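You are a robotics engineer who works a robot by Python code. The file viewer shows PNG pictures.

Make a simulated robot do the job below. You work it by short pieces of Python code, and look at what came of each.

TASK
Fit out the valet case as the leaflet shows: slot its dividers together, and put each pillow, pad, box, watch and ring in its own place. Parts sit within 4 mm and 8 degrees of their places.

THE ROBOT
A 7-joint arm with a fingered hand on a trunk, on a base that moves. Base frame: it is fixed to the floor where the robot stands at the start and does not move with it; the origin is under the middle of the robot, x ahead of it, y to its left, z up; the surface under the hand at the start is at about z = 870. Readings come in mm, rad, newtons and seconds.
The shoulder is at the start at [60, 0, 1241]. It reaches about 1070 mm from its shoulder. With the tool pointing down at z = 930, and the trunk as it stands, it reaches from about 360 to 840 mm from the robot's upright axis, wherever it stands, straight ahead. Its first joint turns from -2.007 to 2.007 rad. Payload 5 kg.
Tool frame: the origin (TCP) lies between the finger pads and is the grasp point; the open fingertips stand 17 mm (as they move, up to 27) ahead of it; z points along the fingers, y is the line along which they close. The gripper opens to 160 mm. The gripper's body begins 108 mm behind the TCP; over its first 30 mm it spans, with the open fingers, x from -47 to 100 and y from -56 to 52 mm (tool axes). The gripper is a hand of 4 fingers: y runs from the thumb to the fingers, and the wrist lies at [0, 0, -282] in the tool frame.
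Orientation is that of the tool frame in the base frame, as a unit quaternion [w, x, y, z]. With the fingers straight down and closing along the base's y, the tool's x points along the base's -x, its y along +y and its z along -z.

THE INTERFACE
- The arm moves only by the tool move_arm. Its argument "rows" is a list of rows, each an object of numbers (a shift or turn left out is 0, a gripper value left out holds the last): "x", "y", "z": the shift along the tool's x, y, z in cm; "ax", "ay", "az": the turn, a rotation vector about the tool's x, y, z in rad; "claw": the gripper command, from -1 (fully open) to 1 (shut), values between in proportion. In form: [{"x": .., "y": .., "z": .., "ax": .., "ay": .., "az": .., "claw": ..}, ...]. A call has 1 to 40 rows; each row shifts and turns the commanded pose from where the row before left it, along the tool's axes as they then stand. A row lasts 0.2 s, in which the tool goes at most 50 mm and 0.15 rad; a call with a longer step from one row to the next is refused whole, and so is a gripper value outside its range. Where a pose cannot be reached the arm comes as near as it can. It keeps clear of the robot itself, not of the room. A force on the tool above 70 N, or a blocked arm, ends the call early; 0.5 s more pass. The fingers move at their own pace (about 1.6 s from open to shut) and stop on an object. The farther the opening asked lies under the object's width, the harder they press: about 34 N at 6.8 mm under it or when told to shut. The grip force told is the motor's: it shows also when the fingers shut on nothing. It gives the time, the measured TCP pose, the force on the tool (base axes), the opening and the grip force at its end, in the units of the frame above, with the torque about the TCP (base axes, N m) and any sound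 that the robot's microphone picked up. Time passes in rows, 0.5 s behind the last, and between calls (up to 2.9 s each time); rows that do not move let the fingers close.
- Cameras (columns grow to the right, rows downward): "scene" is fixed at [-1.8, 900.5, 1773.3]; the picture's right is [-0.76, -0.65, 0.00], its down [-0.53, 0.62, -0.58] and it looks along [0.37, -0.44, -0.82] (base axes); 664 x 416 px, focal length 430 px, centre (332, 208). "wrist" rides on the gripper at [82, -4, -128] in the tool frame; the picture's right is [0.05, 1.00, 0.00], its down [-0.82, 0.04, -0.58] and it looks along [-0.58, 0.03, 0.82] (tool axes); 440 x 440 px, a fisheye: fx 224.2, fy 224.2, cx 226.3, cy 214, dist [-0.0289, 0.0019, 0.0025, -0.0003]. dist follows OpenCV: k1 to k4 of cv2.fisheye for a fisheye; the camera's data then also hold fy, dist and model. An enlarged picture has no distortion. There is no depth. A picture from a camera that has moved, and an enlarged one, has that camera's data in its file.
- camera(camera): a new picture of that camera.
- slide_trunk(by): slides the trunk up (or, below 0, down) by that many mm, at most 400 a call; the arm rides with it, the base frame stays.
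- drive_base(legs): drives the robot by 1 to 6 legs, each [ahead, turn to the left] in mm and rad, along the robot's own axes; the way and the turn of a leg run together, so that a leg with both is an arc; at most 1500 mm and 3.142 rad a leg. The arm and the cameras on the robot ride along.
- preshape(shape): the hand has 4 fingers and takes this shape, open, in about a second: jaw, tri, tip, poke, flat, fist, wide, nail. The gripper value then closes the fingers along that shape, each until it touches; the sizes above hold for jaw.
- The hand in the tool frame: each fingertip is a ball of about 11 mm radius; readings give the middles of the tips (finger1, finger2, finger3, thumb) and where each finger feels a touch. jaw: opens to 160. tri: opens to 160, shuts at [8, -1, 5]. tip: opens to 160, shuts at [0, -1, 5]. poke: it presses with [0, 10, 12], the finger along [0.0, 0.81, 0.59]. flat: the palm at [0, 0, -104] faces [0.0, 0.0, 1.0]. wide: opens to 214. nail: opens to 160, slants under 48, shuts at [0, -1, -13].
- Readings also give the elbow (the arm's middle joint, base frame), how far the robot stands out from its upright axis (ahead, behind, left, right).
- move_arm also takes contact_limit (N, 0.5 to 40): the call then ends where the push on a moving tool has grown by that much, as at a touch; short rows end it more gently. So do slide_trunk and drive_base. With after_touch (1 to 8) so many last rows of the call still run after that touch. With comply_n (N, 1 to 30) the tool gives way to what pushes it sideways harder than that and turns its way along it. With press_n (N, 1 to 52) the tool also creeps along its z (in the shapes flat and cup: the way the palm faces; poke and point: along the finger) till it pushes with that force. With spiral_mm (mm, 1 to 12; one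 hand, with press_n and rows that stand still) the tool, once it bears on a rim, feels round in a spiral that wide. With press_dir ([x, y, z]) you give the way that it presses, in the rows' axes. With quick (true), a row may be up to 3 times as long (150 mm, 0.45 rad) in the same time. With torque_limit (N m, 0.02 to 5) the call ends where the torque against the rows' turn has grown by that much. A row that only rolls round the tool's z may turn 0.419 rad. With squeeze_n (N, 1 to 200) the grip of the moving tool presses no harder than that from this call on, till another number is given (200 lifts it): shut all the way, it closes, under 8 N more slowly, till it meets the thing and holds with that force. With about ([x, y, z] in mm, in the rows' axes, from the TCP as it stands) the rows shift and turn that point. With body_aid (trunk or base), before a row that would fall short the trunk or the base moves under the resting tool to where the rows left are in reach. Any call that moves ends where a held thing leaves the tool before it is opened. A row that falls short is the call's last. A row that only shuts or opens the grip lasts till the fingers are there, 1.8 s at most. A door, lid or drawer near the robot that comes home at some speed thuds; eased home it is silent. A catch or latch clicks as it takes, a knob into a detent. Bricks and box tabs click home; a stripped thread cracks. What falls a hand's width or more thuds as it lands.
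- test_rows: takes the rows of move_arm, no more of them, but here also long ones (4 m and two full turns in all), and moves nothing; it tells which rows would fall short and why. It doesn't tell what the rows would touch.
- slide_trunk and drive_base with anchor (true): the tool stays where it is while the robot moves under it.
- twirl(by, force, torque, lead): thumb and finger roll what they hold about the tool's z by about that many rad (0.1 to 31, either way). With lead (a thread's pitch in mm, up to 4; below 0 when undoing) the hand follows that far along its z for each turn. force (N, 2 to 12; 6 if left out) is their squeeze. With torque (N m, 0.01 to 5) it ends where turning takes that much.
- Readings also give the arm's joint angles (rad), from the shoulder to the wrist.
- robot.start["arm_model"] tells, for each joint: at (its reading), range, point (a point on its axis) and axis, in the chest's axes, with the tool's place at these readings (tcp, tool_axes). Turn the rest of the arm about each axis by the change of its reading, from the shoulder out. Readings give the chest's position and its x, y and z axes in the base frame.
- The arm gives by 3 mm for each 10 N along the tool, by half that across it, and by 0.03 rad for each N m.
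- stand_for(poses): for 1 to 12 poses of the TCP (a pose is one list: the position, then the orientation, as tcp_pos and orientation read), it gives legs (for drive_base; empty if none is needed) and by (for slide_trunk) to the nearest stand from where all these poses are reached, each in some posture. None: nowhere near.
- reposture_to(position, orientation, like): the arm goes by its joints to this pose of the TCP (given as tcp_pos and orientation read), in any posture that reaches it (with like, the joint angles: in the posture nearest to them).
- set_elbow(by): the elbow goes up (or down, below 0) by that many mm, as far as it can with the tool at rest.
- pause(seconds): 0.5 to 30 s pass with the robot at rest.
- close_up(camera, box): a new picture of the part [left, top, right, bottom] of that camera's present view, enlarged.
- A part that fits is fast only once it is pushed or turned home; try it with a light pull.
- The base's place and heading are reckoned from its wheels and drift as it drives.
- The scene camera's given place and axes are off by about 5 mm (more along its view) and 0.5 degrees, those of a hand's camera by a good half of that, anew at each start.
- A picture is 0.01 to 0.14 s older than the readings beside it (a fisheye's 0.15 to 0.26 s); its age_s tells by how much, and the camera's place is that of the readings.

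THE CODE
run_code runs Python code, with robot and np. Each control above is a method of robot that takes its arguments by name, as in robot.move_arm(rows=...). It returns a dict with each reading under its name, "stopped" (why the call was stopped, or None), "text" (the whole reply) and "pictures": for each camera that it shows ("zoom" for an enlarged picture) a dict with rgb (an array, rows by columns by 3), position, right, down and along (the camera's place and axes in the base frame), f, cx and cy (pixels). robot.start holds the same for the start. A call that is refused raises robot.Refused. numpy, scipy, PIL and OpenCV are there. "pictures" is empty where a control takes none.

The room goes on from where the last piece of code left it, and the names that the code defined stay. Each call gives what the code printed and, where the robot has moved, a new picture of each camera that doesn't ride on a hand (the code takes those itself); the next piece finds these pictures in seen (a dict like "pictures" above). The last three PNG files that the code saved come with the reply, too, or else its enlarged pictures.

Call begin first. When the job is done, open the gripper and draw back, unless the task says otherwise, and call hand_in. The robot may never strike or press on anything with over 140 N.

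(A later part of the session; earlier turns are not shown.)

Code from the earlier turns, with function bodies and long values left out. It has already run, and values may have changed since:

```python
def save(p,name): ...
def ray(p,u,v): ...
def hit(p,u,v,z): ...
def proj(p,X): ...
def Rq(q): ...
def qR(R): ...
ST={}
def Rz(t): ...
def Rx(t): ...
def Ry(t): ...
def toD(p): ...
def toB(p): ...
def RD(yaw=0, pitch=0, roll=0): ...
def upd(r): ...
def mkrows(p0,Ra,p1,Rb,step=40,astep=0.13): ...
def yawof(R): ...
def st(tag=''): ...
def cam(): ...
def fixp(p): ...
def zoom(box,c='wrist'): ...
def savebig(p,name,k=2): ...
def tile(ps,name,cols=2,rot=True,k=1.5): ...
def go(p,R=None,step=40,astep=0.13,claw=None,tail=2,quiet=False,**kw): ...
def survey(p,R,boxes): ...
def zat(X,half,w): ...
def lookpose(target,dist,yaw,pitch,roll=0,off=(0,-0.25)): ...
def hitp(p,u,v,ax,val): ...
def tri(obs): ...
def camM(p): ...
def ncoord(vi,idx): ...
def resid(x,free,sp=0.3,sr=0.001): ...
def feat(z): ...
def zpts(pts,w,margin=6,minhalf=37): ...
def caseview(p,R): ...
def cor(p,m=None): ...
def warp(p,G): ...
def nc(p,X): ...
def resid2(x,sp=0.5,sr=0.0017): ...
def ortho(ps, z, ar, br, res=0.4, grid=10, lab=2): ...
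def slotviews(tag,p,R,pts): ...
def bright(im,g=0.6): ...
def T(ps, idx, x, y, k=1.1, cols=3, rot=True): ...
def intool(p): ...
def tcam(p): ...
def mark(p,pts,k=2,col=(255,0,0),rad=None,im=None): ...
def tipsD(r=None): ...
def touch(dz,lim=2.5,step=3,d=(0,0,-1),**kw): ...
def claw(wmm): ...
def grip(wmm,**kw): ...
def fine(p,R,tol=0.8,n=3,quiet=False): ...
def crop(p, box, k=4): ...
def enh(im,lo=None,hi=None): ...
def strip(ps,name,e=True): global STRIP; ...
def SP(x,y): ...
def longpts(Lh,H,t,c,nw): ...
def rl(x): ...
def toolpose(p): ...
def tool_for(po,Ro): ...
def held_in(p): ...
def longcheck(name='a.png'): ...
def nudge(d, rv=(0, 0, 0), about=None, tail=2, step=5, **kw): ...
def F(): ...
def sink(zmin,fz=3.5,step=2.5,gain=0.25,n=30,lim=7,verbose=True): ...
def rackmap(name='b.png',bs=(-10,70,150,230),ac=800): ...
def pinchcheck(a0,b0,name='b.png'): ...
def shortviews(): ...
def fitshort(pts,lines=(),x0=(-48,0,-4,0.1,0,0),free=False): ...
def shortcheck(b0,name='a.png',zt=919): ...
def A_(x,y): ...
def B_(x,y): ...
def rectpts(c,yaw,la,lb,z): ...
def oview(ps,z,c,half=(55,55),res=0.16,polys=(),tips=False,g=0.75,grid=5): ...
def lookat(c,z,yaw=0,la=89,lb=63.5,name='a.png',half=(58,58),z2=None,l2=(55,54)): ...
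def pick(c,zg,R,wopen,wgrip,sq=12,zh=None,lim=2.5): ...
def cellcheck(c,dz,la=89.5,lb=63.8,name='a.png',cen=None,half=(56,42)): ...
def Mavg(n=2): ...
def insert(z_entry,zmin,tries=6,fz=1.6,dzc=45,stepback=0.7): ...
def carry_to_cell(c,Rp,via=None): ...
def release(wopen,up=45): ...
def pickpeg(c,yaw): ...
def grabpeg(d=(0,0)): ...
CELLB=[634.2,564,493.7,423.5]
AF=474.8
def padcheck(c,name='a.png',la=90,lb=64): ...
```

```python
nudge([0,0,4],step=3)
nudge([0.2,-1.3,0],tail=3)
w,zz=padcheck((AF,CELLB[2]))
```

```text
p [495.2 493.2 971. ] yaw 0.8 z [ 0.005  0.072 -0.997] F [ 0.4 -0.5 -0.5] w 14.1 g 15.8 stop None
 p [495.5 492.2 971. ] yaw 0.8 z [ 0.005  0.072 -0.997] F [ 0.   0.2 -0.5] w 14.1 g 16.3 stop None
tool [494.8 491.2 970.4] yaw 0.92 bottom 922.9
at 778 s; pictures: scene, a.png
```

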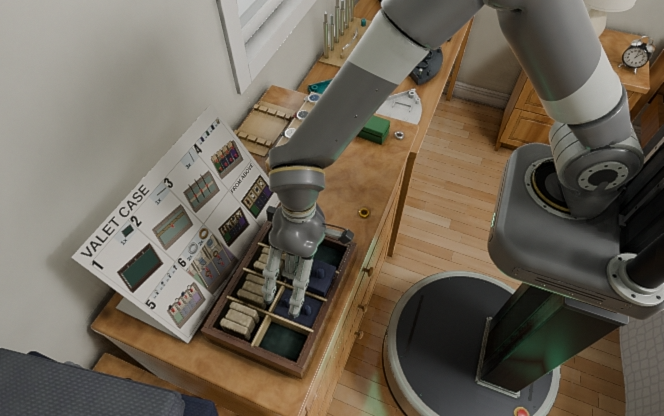

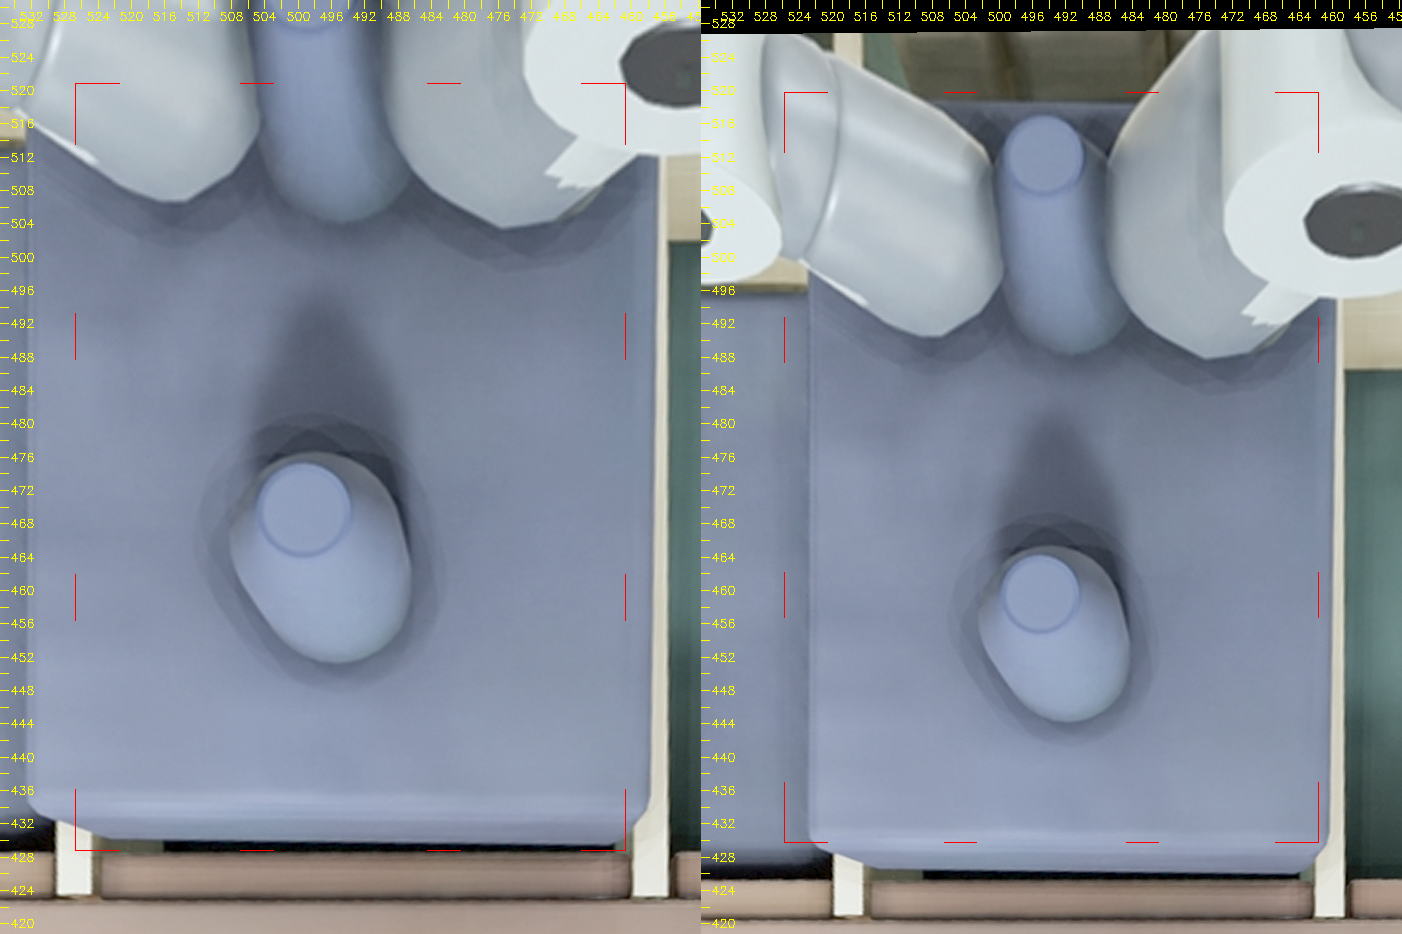

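```python
r=sink(928,fz=0.7,step=2,n=6,lim=3)
st()
```

```text
[495.2 492.2 968.8] [-0.   0.1 -0.3] [ 0.03  0.   -0.02] 14.1 
[497.1 492.  966.5] [ 0.2 -0.3 -0.7] [-0.01  0.   -0.03] 14.1 
[496.1 491.9 963.3] [ 0.5 -0.2 -0.4] [-0.01 -0.01  0.01] 14.1 
[496.3 493.1 961.5] [ 0.1 -0.  -0.3] [-0.01  0.    0.01] 14.1 
[494.7 492.2 960.7] [ 0.1 -0.2 -0.8] [0.   0.01 0.03] 14.1 
[495.5 490.9 959.5] [ 0.5 -0.2 -0.6] [-0.01  0.01  0.02] 14.1 
 p [495.5 490.9 959.5] yaw 0.8 z [ 0.005  0.072 -0.997] F [ 0.5 -0.2 -0.6] w 14.1 g 16.1 stop None
at 784 s; pictures: scene
```

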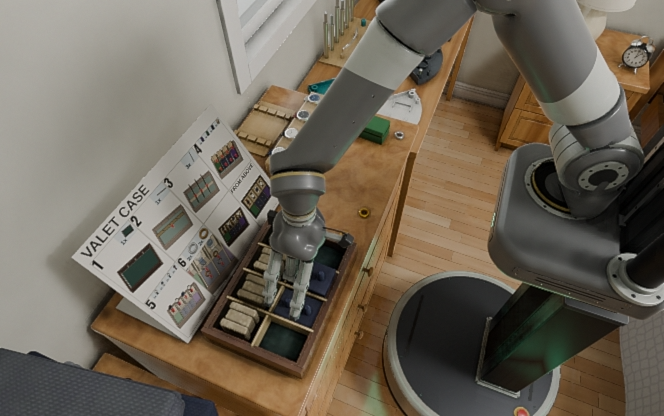

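```python
r=sink(928,fz=2,step=2.5,n=20,lim=4)
st();print(ST['r'].get('touch'))
```

```text
[496.4 490.5 957.3] [ 0.3 -0.3 -0.6] [-0.02 -0.04  0.  ] 14.1 
[495.6 490.5 953.3] [ 0.3  0.2 -0.3] [-0.03 -0.01  0.  ] 14.1 
[494.8 491.  951.5] [ 0.5 -0.  -0.2] [-0.04  0.01 -0.03] 14.1 
[495.2 491.4 948. ] [-0.2  0.3 -0.8] [-0.03 -0.04 -0.01] 14.1 
[495.5 491.5 946.9] [ 0.9  0.6 -0.1] [ 0.03 -0.02  0.03] 14.1 
[495.8 492.  944.3] [ 0.1  0.1 -0.8] [-0.05 -0.02 -0.02] 14.1 
[496.7 492.2 941.4] [ 0.3  0.3 -0.7] [ 0.01 -0.01  0.01] 14.1 
[495.  492.1 939.5] [-0.   0.1 -0.6] [-0.01  0.    0.  ] 14.1 
[495.3 490.9 936.7] [ 1.6  0.3 -0.3] [-0.04 -0.03 -0.01] 14.1 
[494.6 491.  934.3] [0.3 0.6 0. ] [-0.   -0.01  0.  ] 14.1 
[495.3 491.2 932.2] [ 1.1 -0.2  0.8] [-0.01  0.    0.  ] 14.2 S
[495.3 491.3 932. ] [0.5 1.6 1.6] [-0.03 -0.02  0.02] 14.7 S
[495.5 491.5 932. ] [ 0.5 -0.5  2.4] [-0.03 -0.    0.  ] 15.0 S
 p [495.5 491.5 932. ] yaw 0.9 z [ 0.004  0.068 -0.998] F [ 0.5 -0.5  2.4] w 15.0 g 15.8 stop stopped in row 2: the force on the tool changed by as much as was asked; the commanded pose now lies on the row's line, as far along as the tool got
[None, [-1.3, 7.1, 3.6], None, [-1.0, -9.5, 4.7]]
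at 798 s; pictures: scene
```

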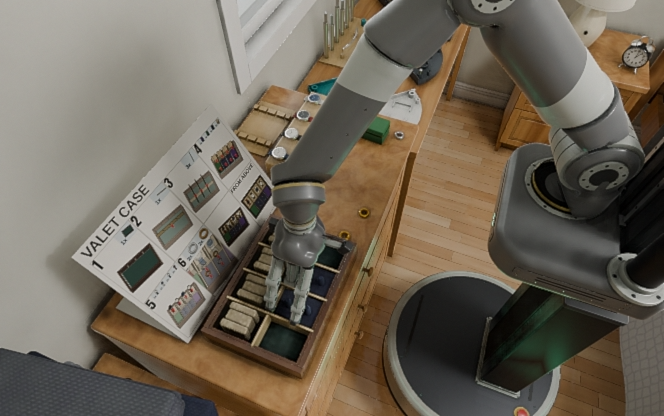

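```python
release(21,up=50)
go([505,520,1060],RD(0,0,0),step=20)
w=cam();W=cor(w)
zz=zpts(rectpts((523,528),0,230,320,919),W,minhalf=20)
savebig(zz,'a.png',1)
```

```text
p [495.6 491.5 981.6] yaw 0.8 z [ 0.004  0.07  -0.998] F [-0.1  0.5  0.1] w 20.9 g 0.0 stop None
 p [ 504.7  521.5 1061.2] yaw 0.1 z [-0.003 -0.004 -1.   ] F [-0.5  0.3  0.2] w 20.9 g 0.0 stop None
at 803 s; pictures: scene, a.png
```

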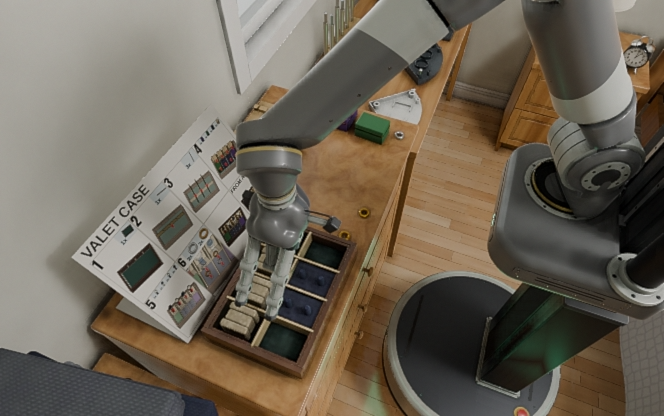

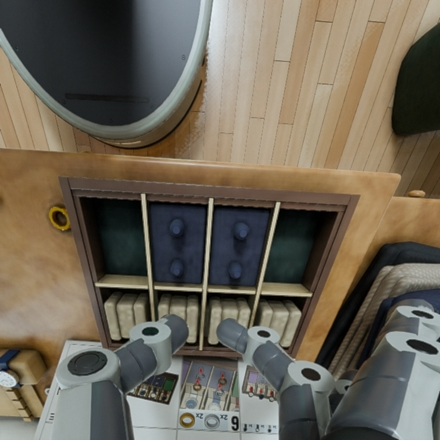

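```python
go([505,300,1080],RD(0,0,0),step=40)
upd(robot.preshape(shape='jaw'))
go([500,-10,1040],RD(0,0,0),step=40)
w=cam();savebig(w,'a.png',2)
```

```text
 p [ 504.4  300.7 1073.4] yaw 0.1 z [ 0.     0.002 -1.   ] F [-0.2 -0.5  0.2] w 20.9 g 0.0 stop None
 p [ 498.1  -11.3 1043.7] yaw -0.2 z [-0.001  0.006 -1.   ] F [ 0.2 -0.7 -0.2] w 159.9 g 0.0 stop None
at 808 s; pictures: scene, a.png
```

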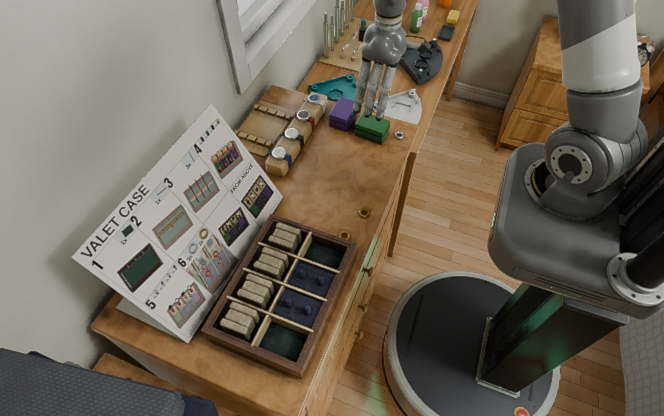

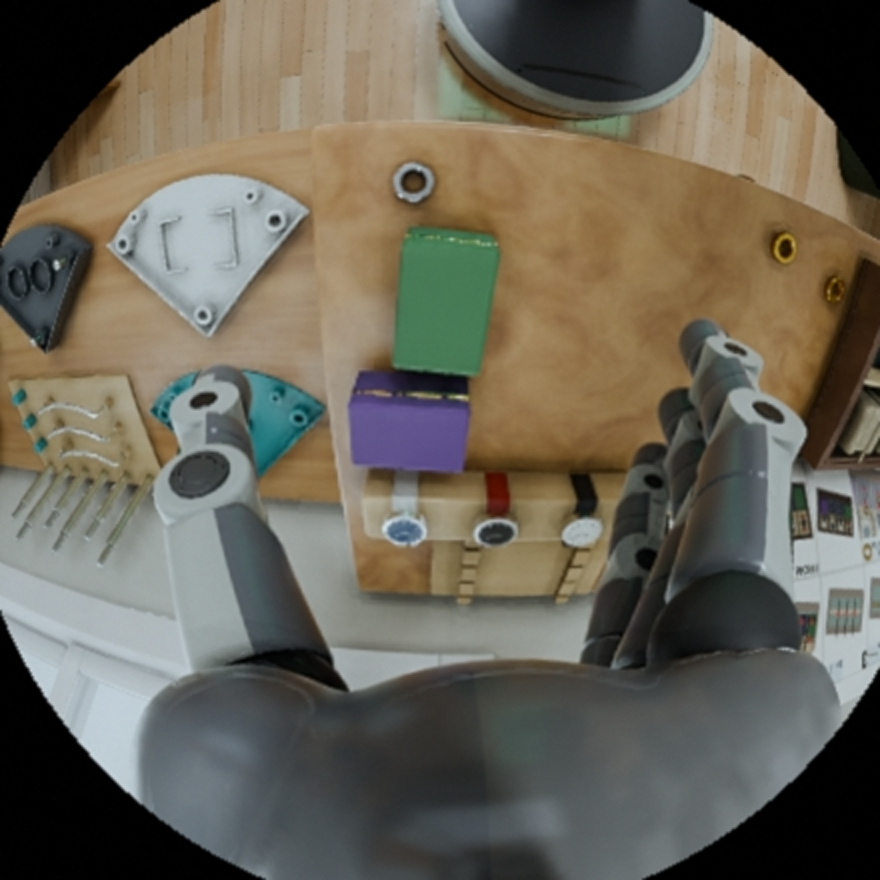

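```python
W=cor(w)
z1=zpts(np.vstack([rectpts((508,-13),-4.5,100,72,919),rectpts((508,-13),-4.5,90,62,870)]),W,minhalf=20)
z2=zpts(np.vstack([rectpts((607,-35),90,100,72,919),rectpts((607,-35),90,90,62,870)]),W,minhalf=20)
tile([z1,z2],'b.png',k=1.6)
ims=[oview([z1],919,(508,-13),(58,58),polys=[rectpts((508,-13),-4.5,82,55,919)]),oview([z2],919,(607,-35),(58,58),polys=[rectpts((607,-35),90,82,55,919)])]
tile(ims,'a.png',rot=False,k=1)
gz1,pz1=z1,z2
```

```text
at 808 s; pictures: b.png, a.png
```

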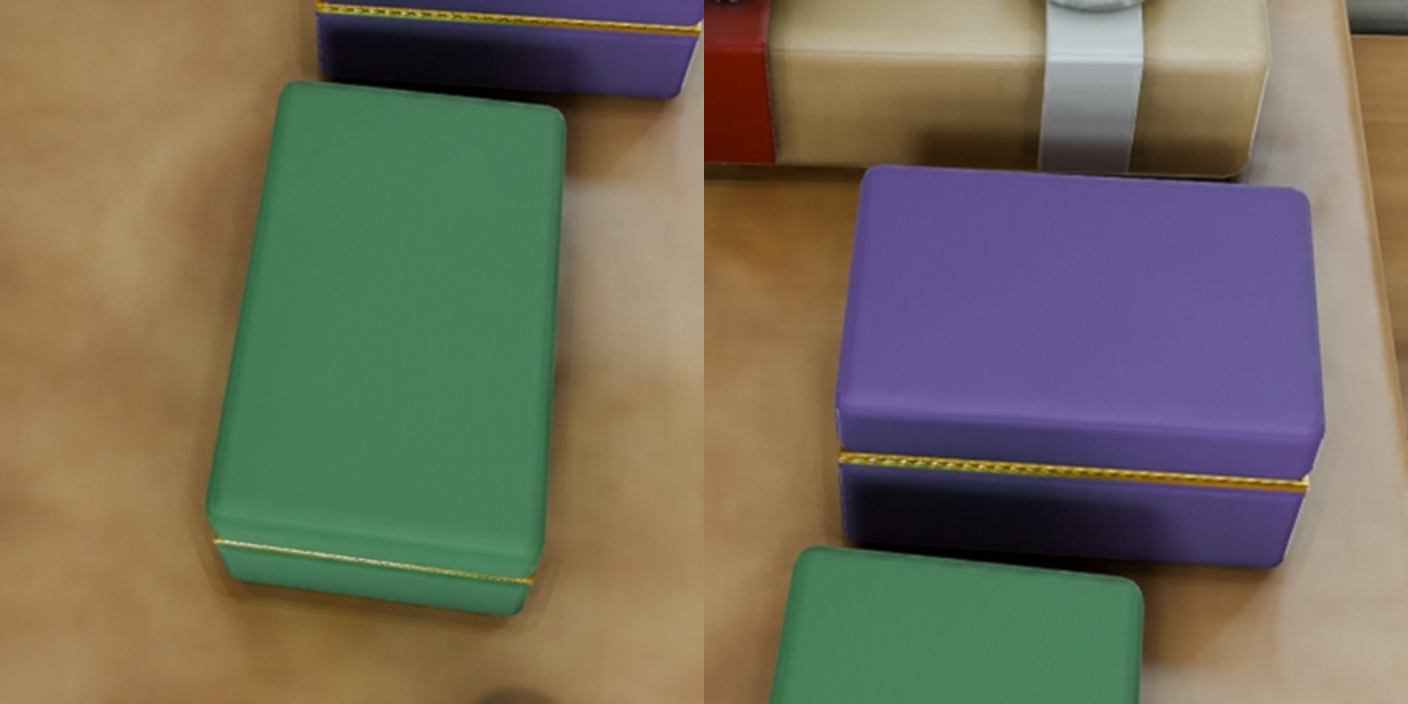

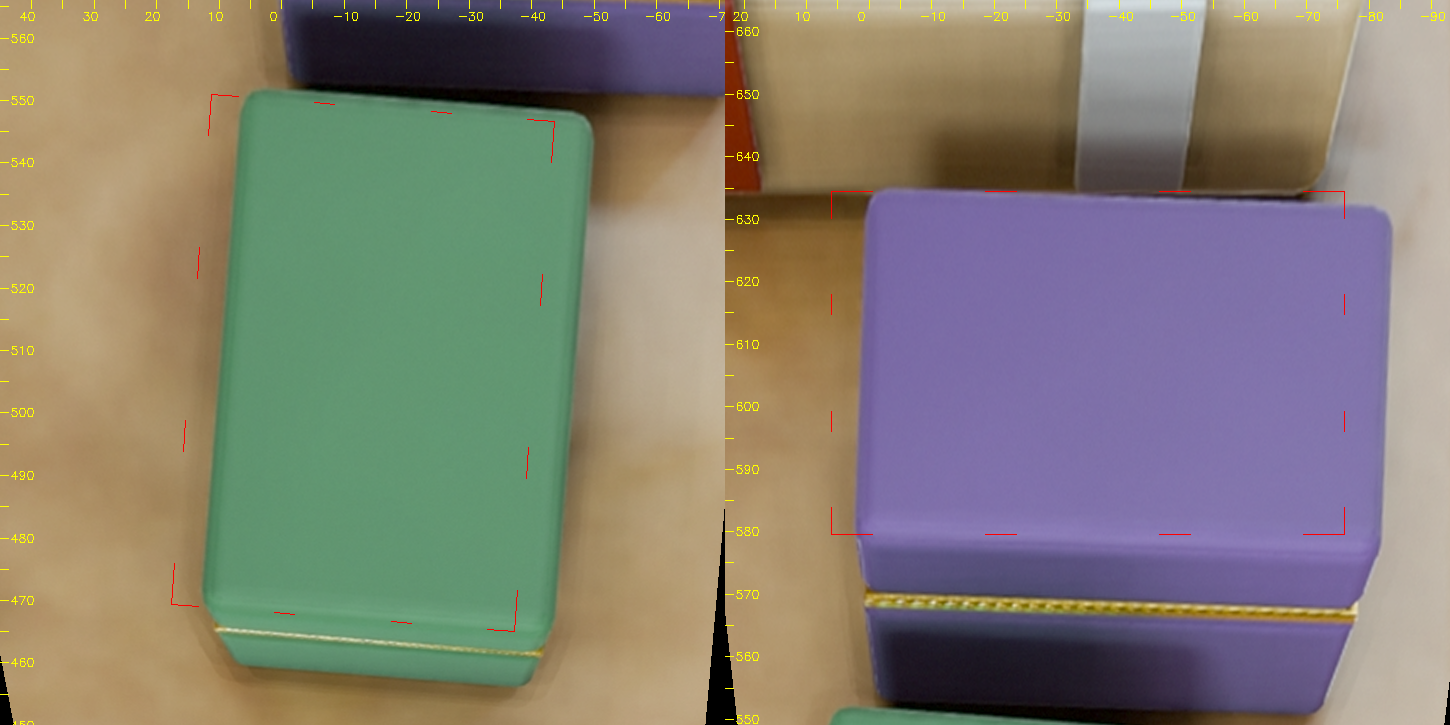

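```python
for wv in (100,70,56,52,70):
    r=grip(wv);print(wv,r['width'],r['fingertips'])
Rg=RD(-4.6,0,0)
go([508.3,-18.6,975],Rg,step=20,quiet=True);fine([508.3,-18.6,958],Rg,tol=1.3)
zz=lookat((508.3,-18.6),919,yaw=-4.6,la=83,lb=56,z2=919,l2=(83,56))
```

```text
100 99.5 [[29.1, 60.2, 6.8], [-0.5, 60.1, 6.3], [-30.3, 59.9, 6.5], [0.3, -62.8, 5.7]]
70 69.6 [[30.2, 45.2, 5.9], [0.2, 46.9, 6.7], [-30.1, 44.9, 5.9], [0.4, -47.2, 4.9]]
56 56.5 [[29.7, 37.8, 6.7], [-0.1, 38.4, 6.6], [-30.0, 38.4, 5.9], [-0.2, -40.3, 3.4]]
52 51.1 [[29.8, 36.7, 6.5], [-0.4, 37.0, 7.3], [-29.9, 36.2, 5.8], [-0.3, -37.8, 3.4]]
70 68.9 [[30.5, 45.2, 6.4], [-0.1, 45.8, 7.4], [-29.7, 45.0, 5.4], [-0.2, -46.4, 3.7]]
 p [507.9 -17.5 958.2] yaw -4.8 z [-0.002  0.002 -1.   ] F [ 0.2 -0.2 -0.2] w 69.0 g 0.1 stop None
tool [507.5 -18.3 958.6]
at 820 s; pictures: scene, a.png
```

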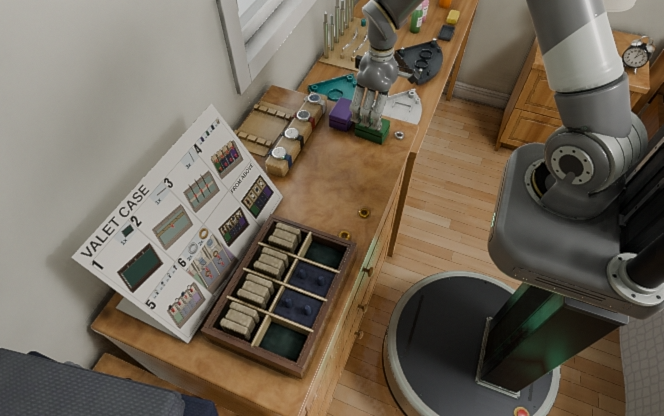

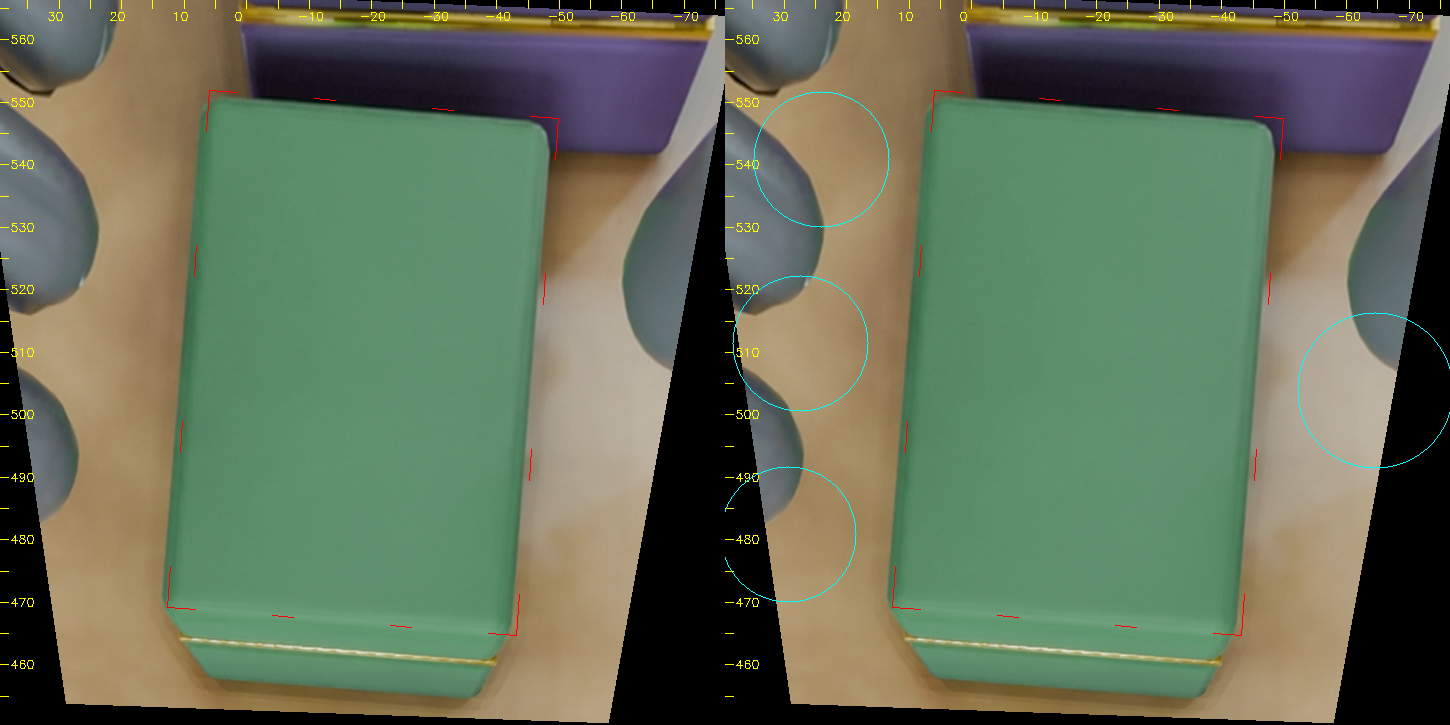

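```python
Rg=RD(-4.6,0,-2)
ok=pick((508,-17.6),920,Rg,69,48,sq=12)
print(ok);DZ=ST['p'][2]-870.5
if ok:
    go(ST['p']+[0,0,15],step=3,tail=3);print(ST['r'].get('touch'))
    w=cam();savebig(w,'a.png',2)
```

```text
p [508.7 -17.  948.8] yaw -4.7 z [ 0.002  0.032 -0.999] F [-0.  -0.1  0. ] w 69.0 g 0.0 stop None
 p [507.  -18.7 919.4] yaw -4.7 z [ 0.002  0.032 -0.999] F [0.2 0.4 0.7] w 69.0 g 0.0 stop None
touch None
 p [506.8 -18.6 919.6] yaw -4.7 z [ 0.004  0.032 -0.999] F [-0.2 -0.1 -0.1] w 53.6 g 12.0 stop None
[[29.8, 28.5, 5.5], [0.4, 29.1, 5.7], [-29.6, 28.8, 6.1], [-0.1, -28.9, 4.1]] [[30.0, 37.9, 5.5], [0.1, 38.3, 5.7], [-30.8, 38.0, 6.0], [0.0, -38.9, 4.0]]
True
 p [507.5 -18.  933.6] yaw -4.7 z [ 0.002  0.032 -0.999] F [-0.5  0.1 -0.8] w 53.5 g 12.1 stop None
[[29.4, 29.0, 6.3], [0.0, 28.8, 5.9], [-30.0, 28.1, 5.8], [0.1, -28.7, 3.9]]
at 829 s; pictures: scene, a.png
```

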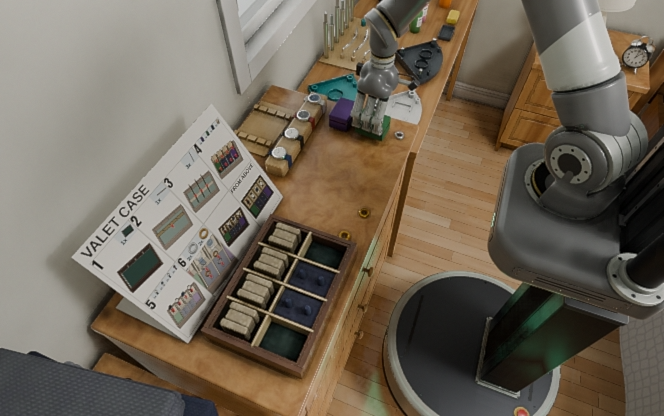

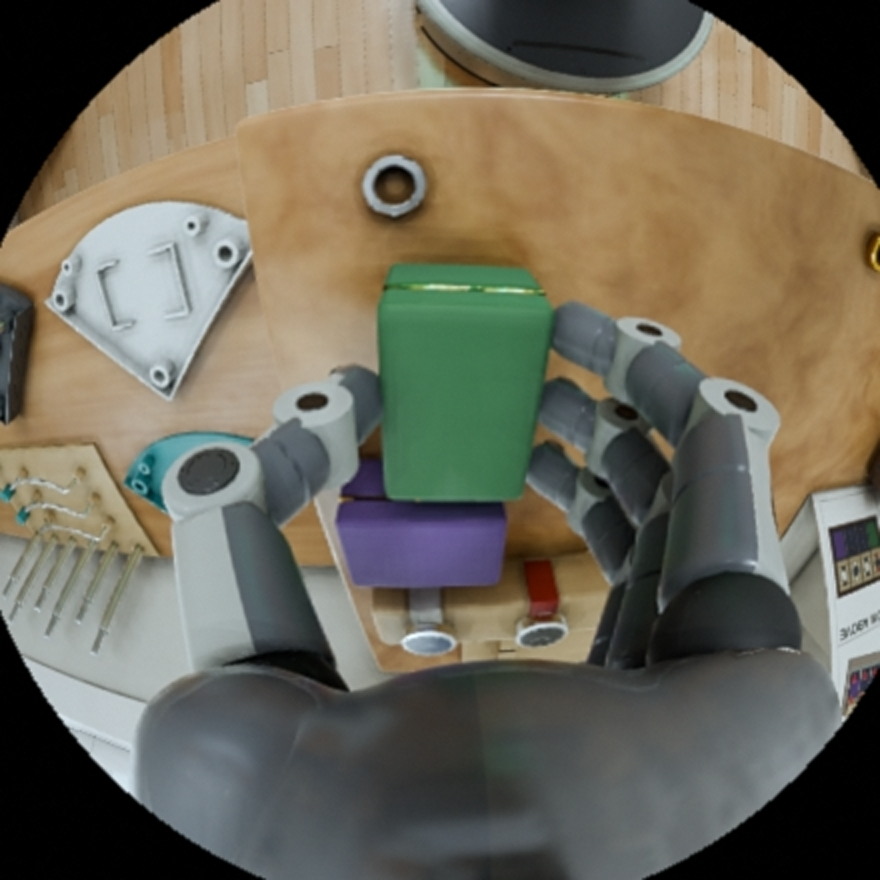

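```python
Rp=RD(0,0,-2)
go(np.r_[ST['p'][:2],1015],step=12,quiet=True)
go([AF,CELLB[0],1015],Rp,step=25,astep=0.08,quiet=True)
print(ST['r'].get('touch'))
fine([AF,CELLB[0],919+8+DZ],Rp,tol=1.3)
w,zz=cellcheck((AF,CELLB[0]),DZ,la=83,lb=56)
```

```text
[[29.2, 28.6, 6.8], [-0.6, 28.3, 5.8], [-30.4, 29.0, 5.9], [0.4, -28.5, 4.2]]
 p [472.8 635.1 977.7] yaw 0.3 z [-0.007  0.033 -0.999] F [ 0.4 -0.2 -0.7] w 53.5 g 11.9 stop None
tool [473.9 636.1 976.4] yaw 0.19 zb 927.3
at 840 s; pictures: scene, a.png
```

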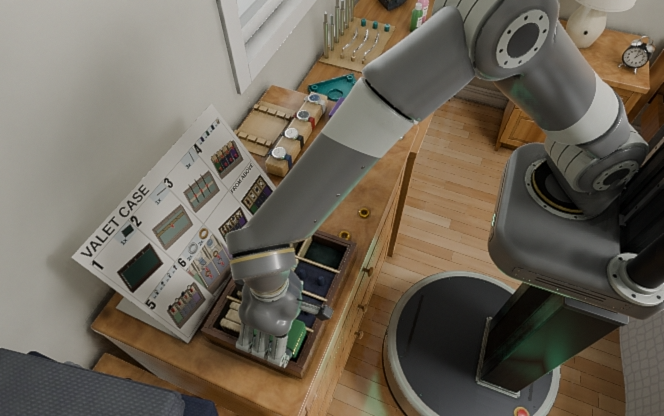

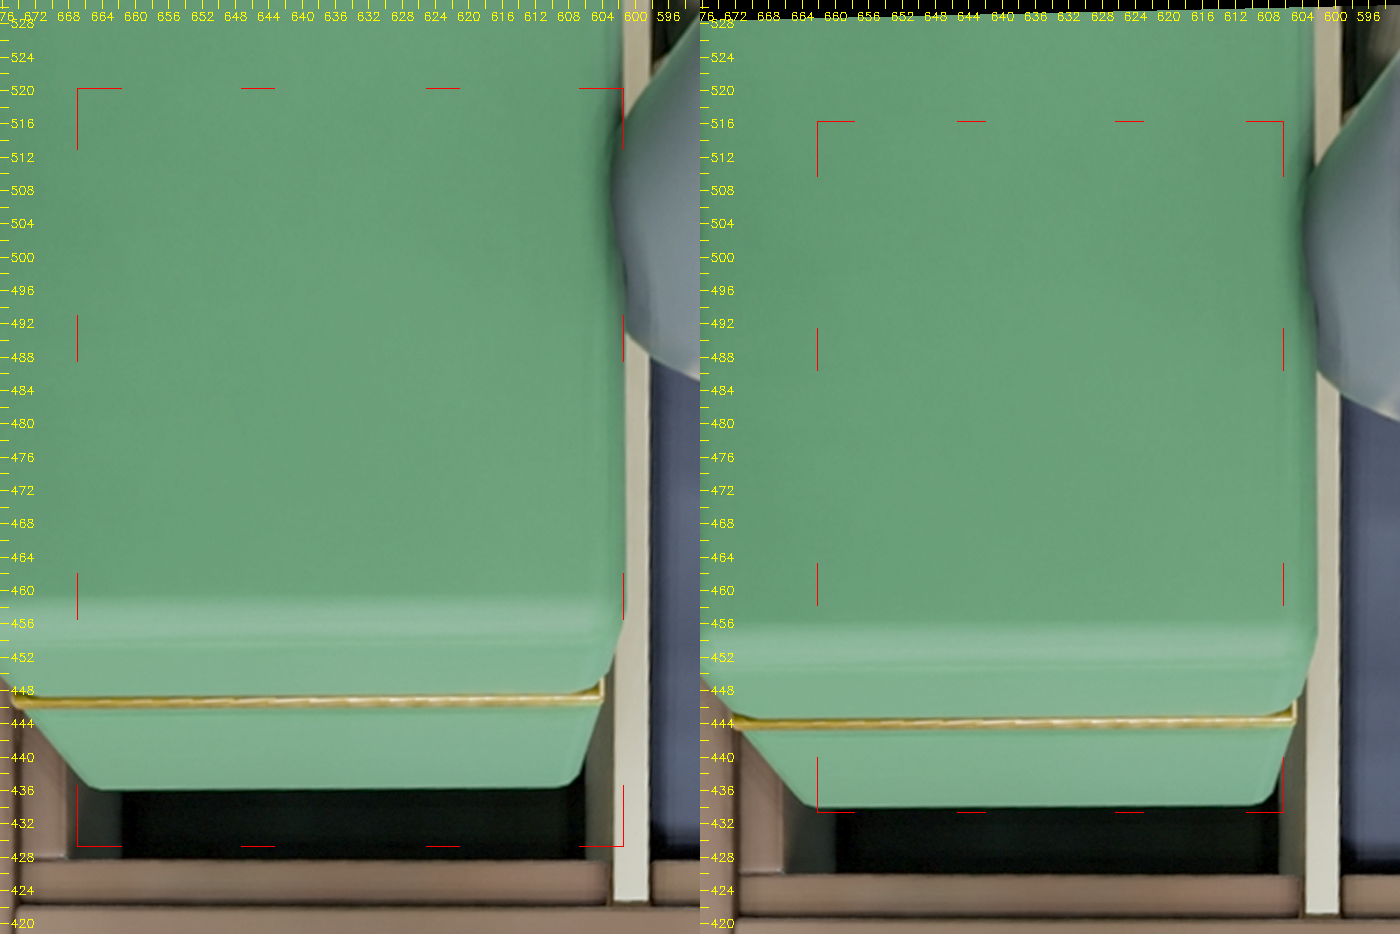

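```python
nudge([-1.0,0,0],quiet=True)
r=touch(30,lim=2.5,step=3);st();print(r.get('touch'))
upd(robot.move_arm(rows=[{},{},{}]))
def boxcheck(c,name='a.png',la=83,lb=56):
    w=cam();W=cor(w);tp,R=toolpose(w)
    zz=zpts(np.vstack([rectpts(c,0,104,84,919),rectpts(c,0,la,lb,tp[2])]),W,minhalf=20)
    tp,R=toolpose(zz);zt=tp[2]-DZ+48.5
    print('tool',tp.round(1),'yaw',round(yawof(R),2),'top',round(zt,1))
    ims=[oview([zz],z,c,(56,42),res=0.12,polys=[rectpts(c,0,l1,l2,919)],g=0.6,grid=2) for z,l1,l2 in((919,92,66),(zt-2,la,lb))]
    tile(ims,name,rot=False,k=1)
    return w,zz
w,zz=boxcheck((AF,CELLB[0]))
```

```text
p [471.9 634.3 946.6] yaw 0.2 z [-0.007  0.031 -0.999] F [-0.4 -0.6 -1.5] w 53.7 g 12.1 stop None
[[29.7, 29.0, 5.5], [0.5, 29.1, 6.0], [-30.1, 29.2, 5.9], [0.2, -29.3, 4.7]]
tool [471.8 634.7 946.3] yaw 0.25 top 945.7
at 844 s; pictures: scene, a.png
```

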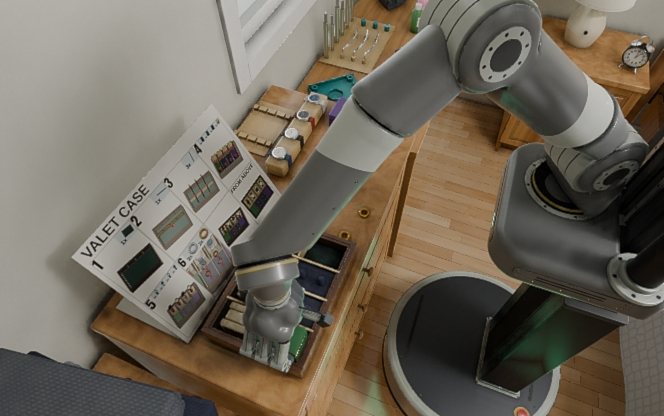

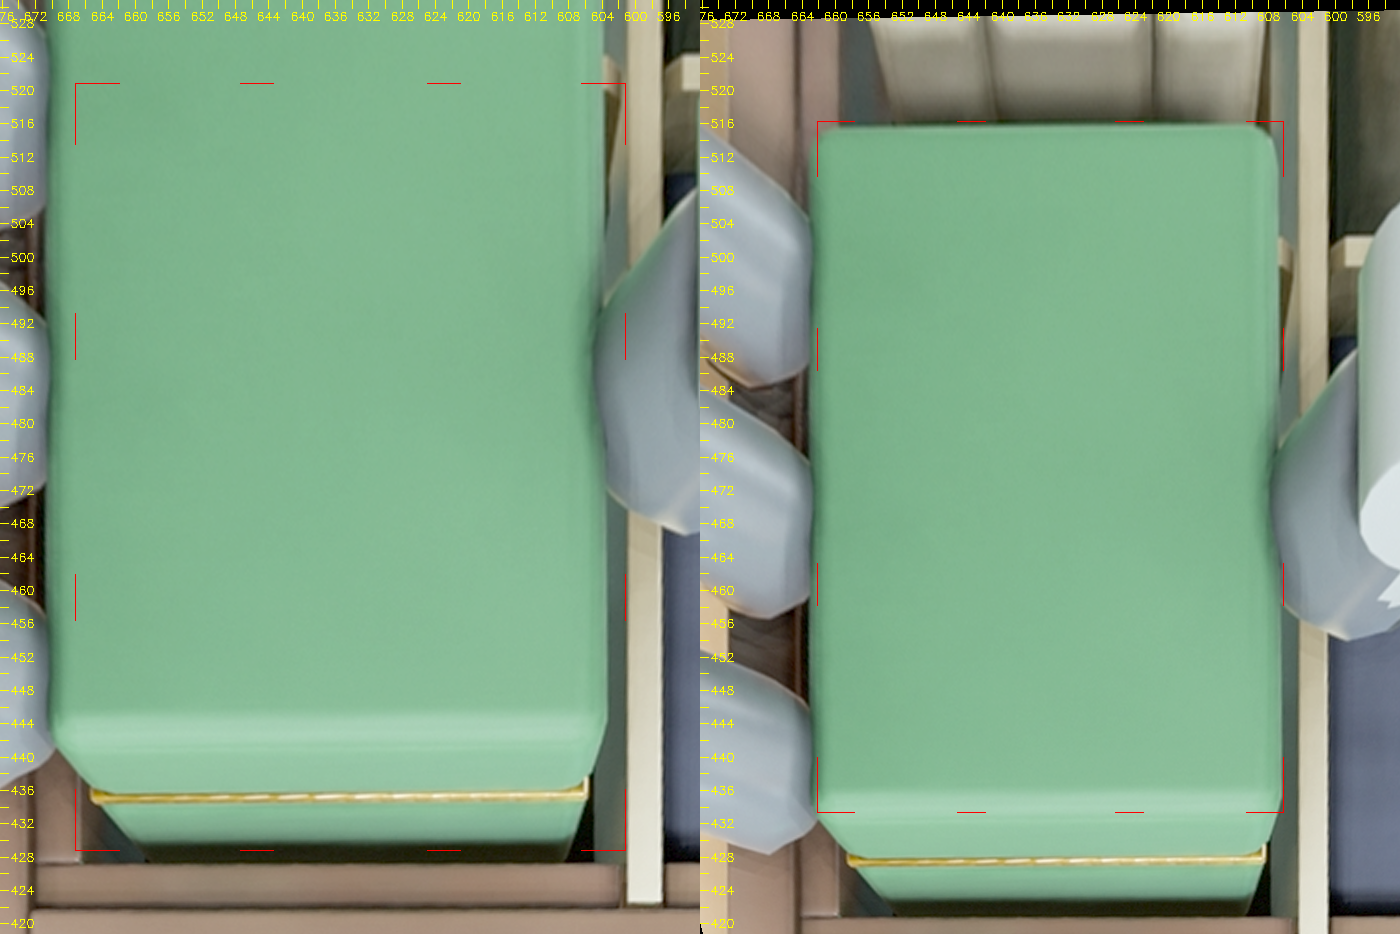

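```python
nudge([-0.3,-0.9,0],quiet=True)
r=touch(16,lim=1.5,step=1.5);st();print(r.get('touch'))
r=upd(robot.move_arm(rows=[{},{},{}]));st();print(r.get('touch'))
w,zz=boxcheck((AF,CELLB[0]))
```

```text
p [472.7 634.3 936. ] yaw 0.2 z [-0.007  0.031 -0.999] F [-0.6 -0.8 -0.2] w 53.8 g 12.0 stop stopped in row 9: the force on the tool changed by as much as was asked; the commanded pose now lies on the row's line, as far along as the tool got
 p [472.7 634.3 936. ] yaw 0.2 z [-0.007  0.031 -0.999] F [-0.6 -0.8 -0.2] w 53.8 g 12.0 stop stopped in row 9: the force on the tool changed by as much as was asked; the commanded pose now lies on the row's line, as far along as the tool got
[[30.1, 29.0, 6.4], [0.3, 28.6, 6.4], [-29.6, 28.7, 5.7], [0.2, -28.4, 5.3]]
 p [472.7 634.4 936. ] yaw 0.3 z [-0.008  0.029 -1.   ] F [ 0.2  0.2 -0.1] w 53.8 g 12.1 stop None
[[29.9, 28.1, 5.6], [0.4, 29.2, 6.3], [-30.2, 29.0, 6.0], [-0.3, -29.2, 5.3]]
tool [470.9 635.1 936.4] yaw 0.24 top 935.8
at 848 s; pictures: scene, a.png
```

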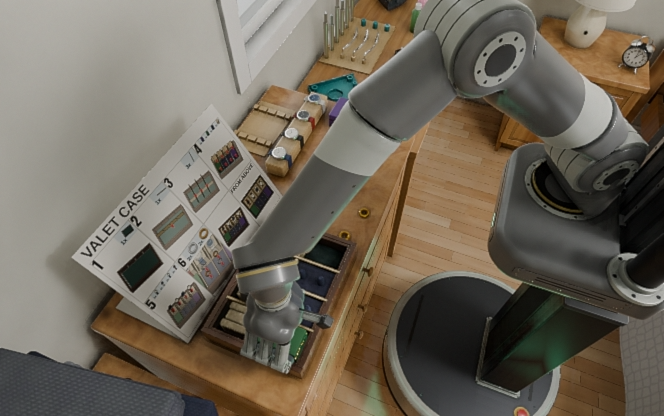

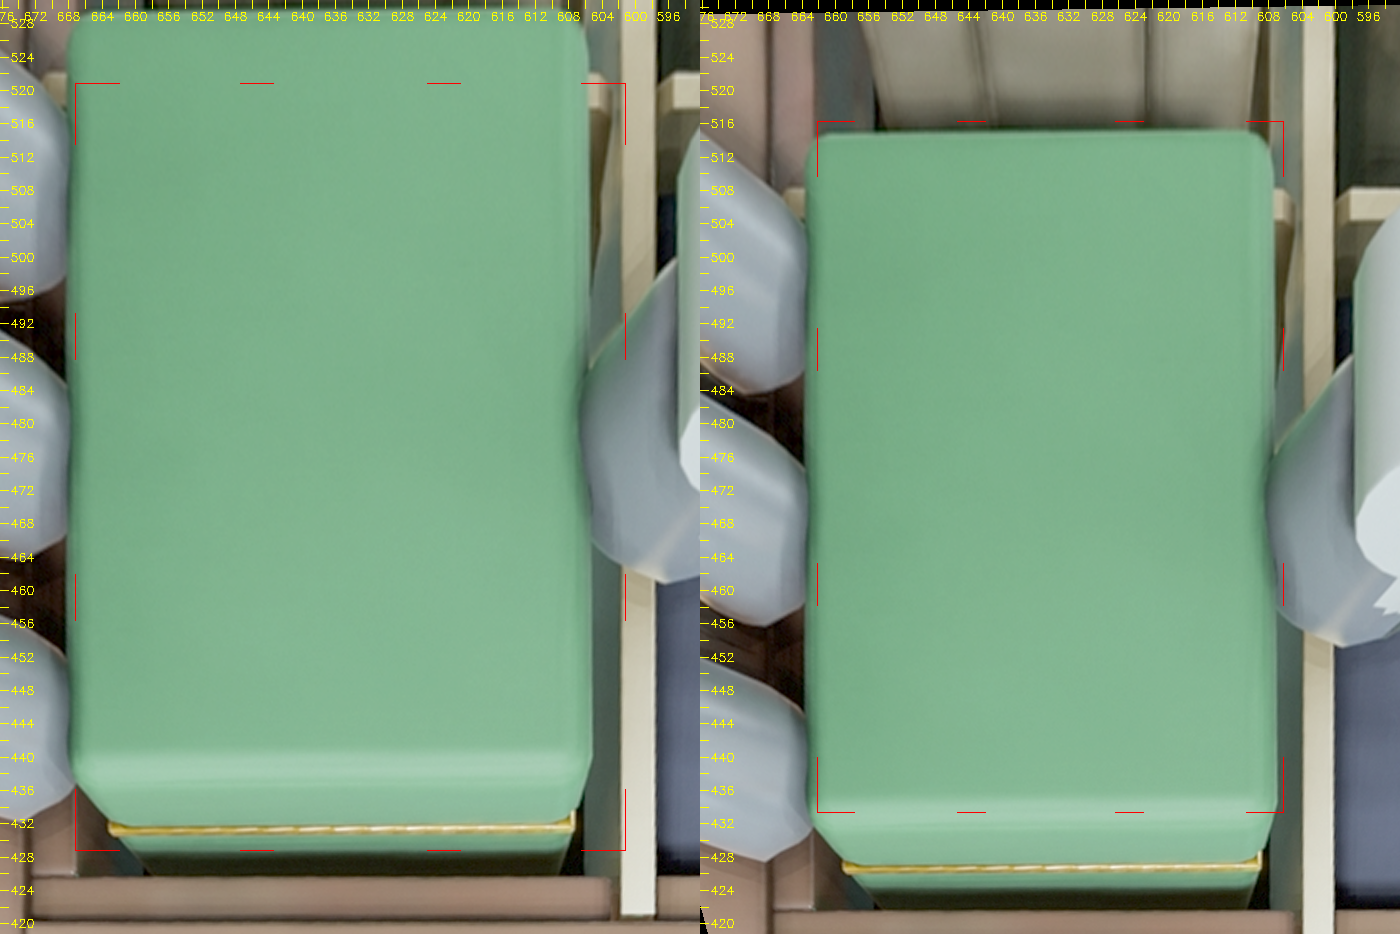

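```python
nudge([-0.9,-0.7,0.8],quiet=True,tail=3)
r=upd(robot.move_arm(rows=[dict(claw=claw(54)),{},{},dict(claw=claw(57)),{},{},dict(claw=claw(61)),{},{}]));st();print(r.get('touch'))
nudge([0,0,45],step=8)
go([505,600,1030],RD(0,0,0),step=20)
zz=lookat((AF,CELLB[0]),919,la=92,lb=66,z2=930,l2=(83,56))
```

```text
p [471.7 633.4 938.4] yaw 0.3 z [-0.007  0.031 -0.999] F [-0.   0.1 -0.4] w 60.3 g 0.0 stop None
[None, None, [-37.3, 41.6, 19.1], None]
 p [469.7 634.2 982.4] yaw 0.3 z [-0.007  0.033 -0.999] F [-0.2  0.3 -0.3] w 60.4 g 0.1 stop None
 p [ 504.5  598.  1029.6] yaw -0.2 z [-0.004  0.003 -1.   ] F [-0.3  0.2 -0. ] w 60.4 g 0.1 stop None
tool [ 505.7  598.9 1029.6]
at 854 s; pictures: scene, a.png
```

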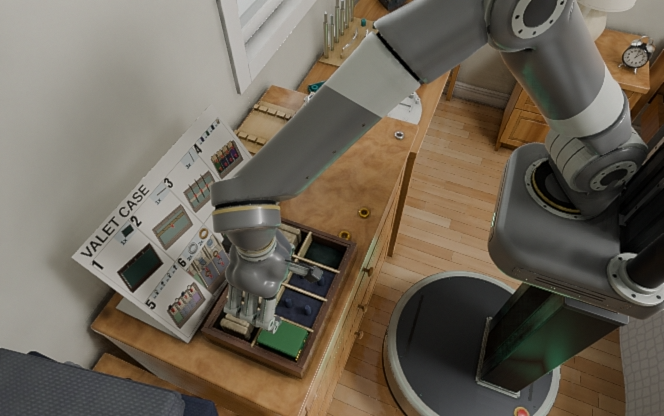

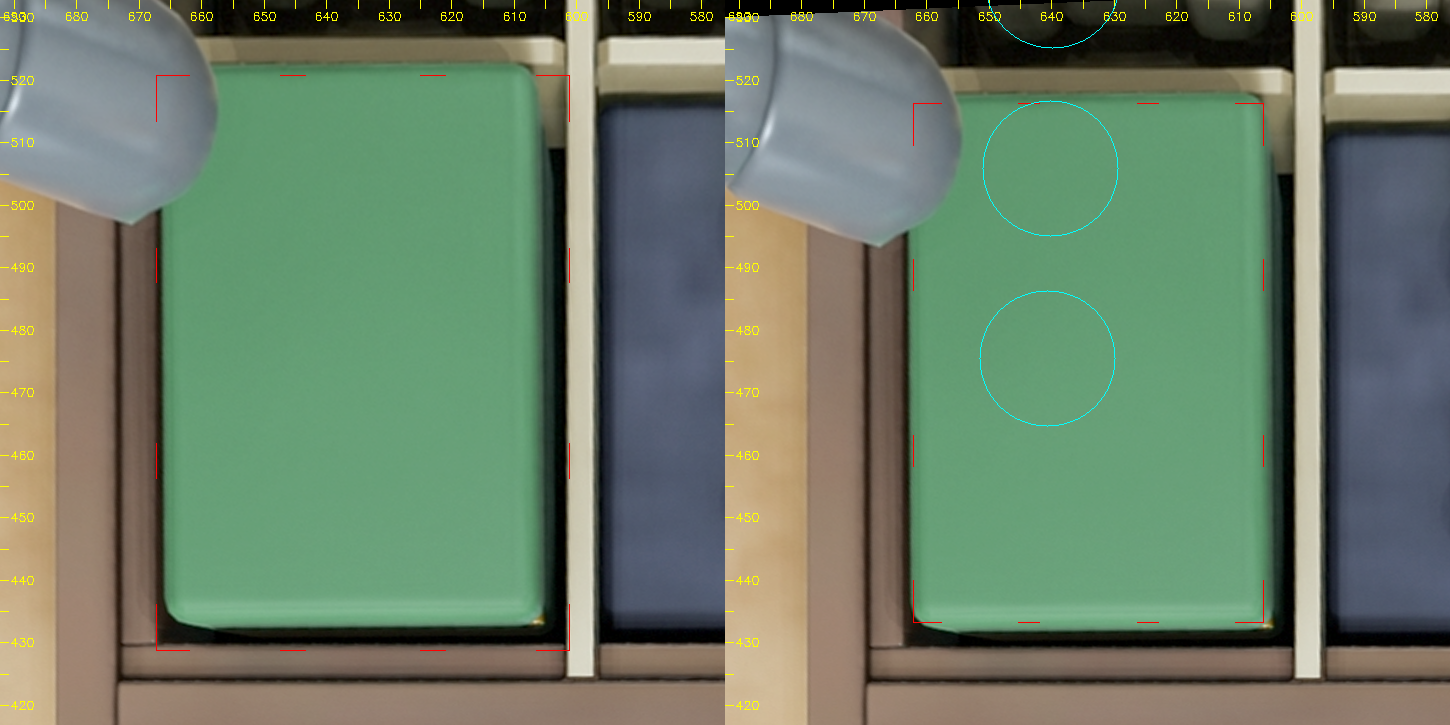

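```python
go([520,300,1040],RD(0,0,0),step=40,quiet=True)
grip(66)
Rg=RD(-92,0,-2)
go([600,-41,1020],Rg,step=30,astep=0.12,quiet=True)
go([605.5,-41,985],Rg,step=20,quiet=True);fine([605.5,-41,962],Rg,tol=1.3)
zz=lookat((605.5,-41),919,yaw=88,la=83,lb=56,z2=919,l2=(83,56))
w=cam();savebig(w,'b.png',2)
```

```text
p [605.7 -41.5 962. ] yaw -92.0 z [ 0.036  0.001 -0.999] F [-0.2 -0.1 -0.7] w 65.7 g 0.0 stop None
tool [605.5 -41.5 962.7]
at 863 s; pictures: scene, a.png, b.png
```

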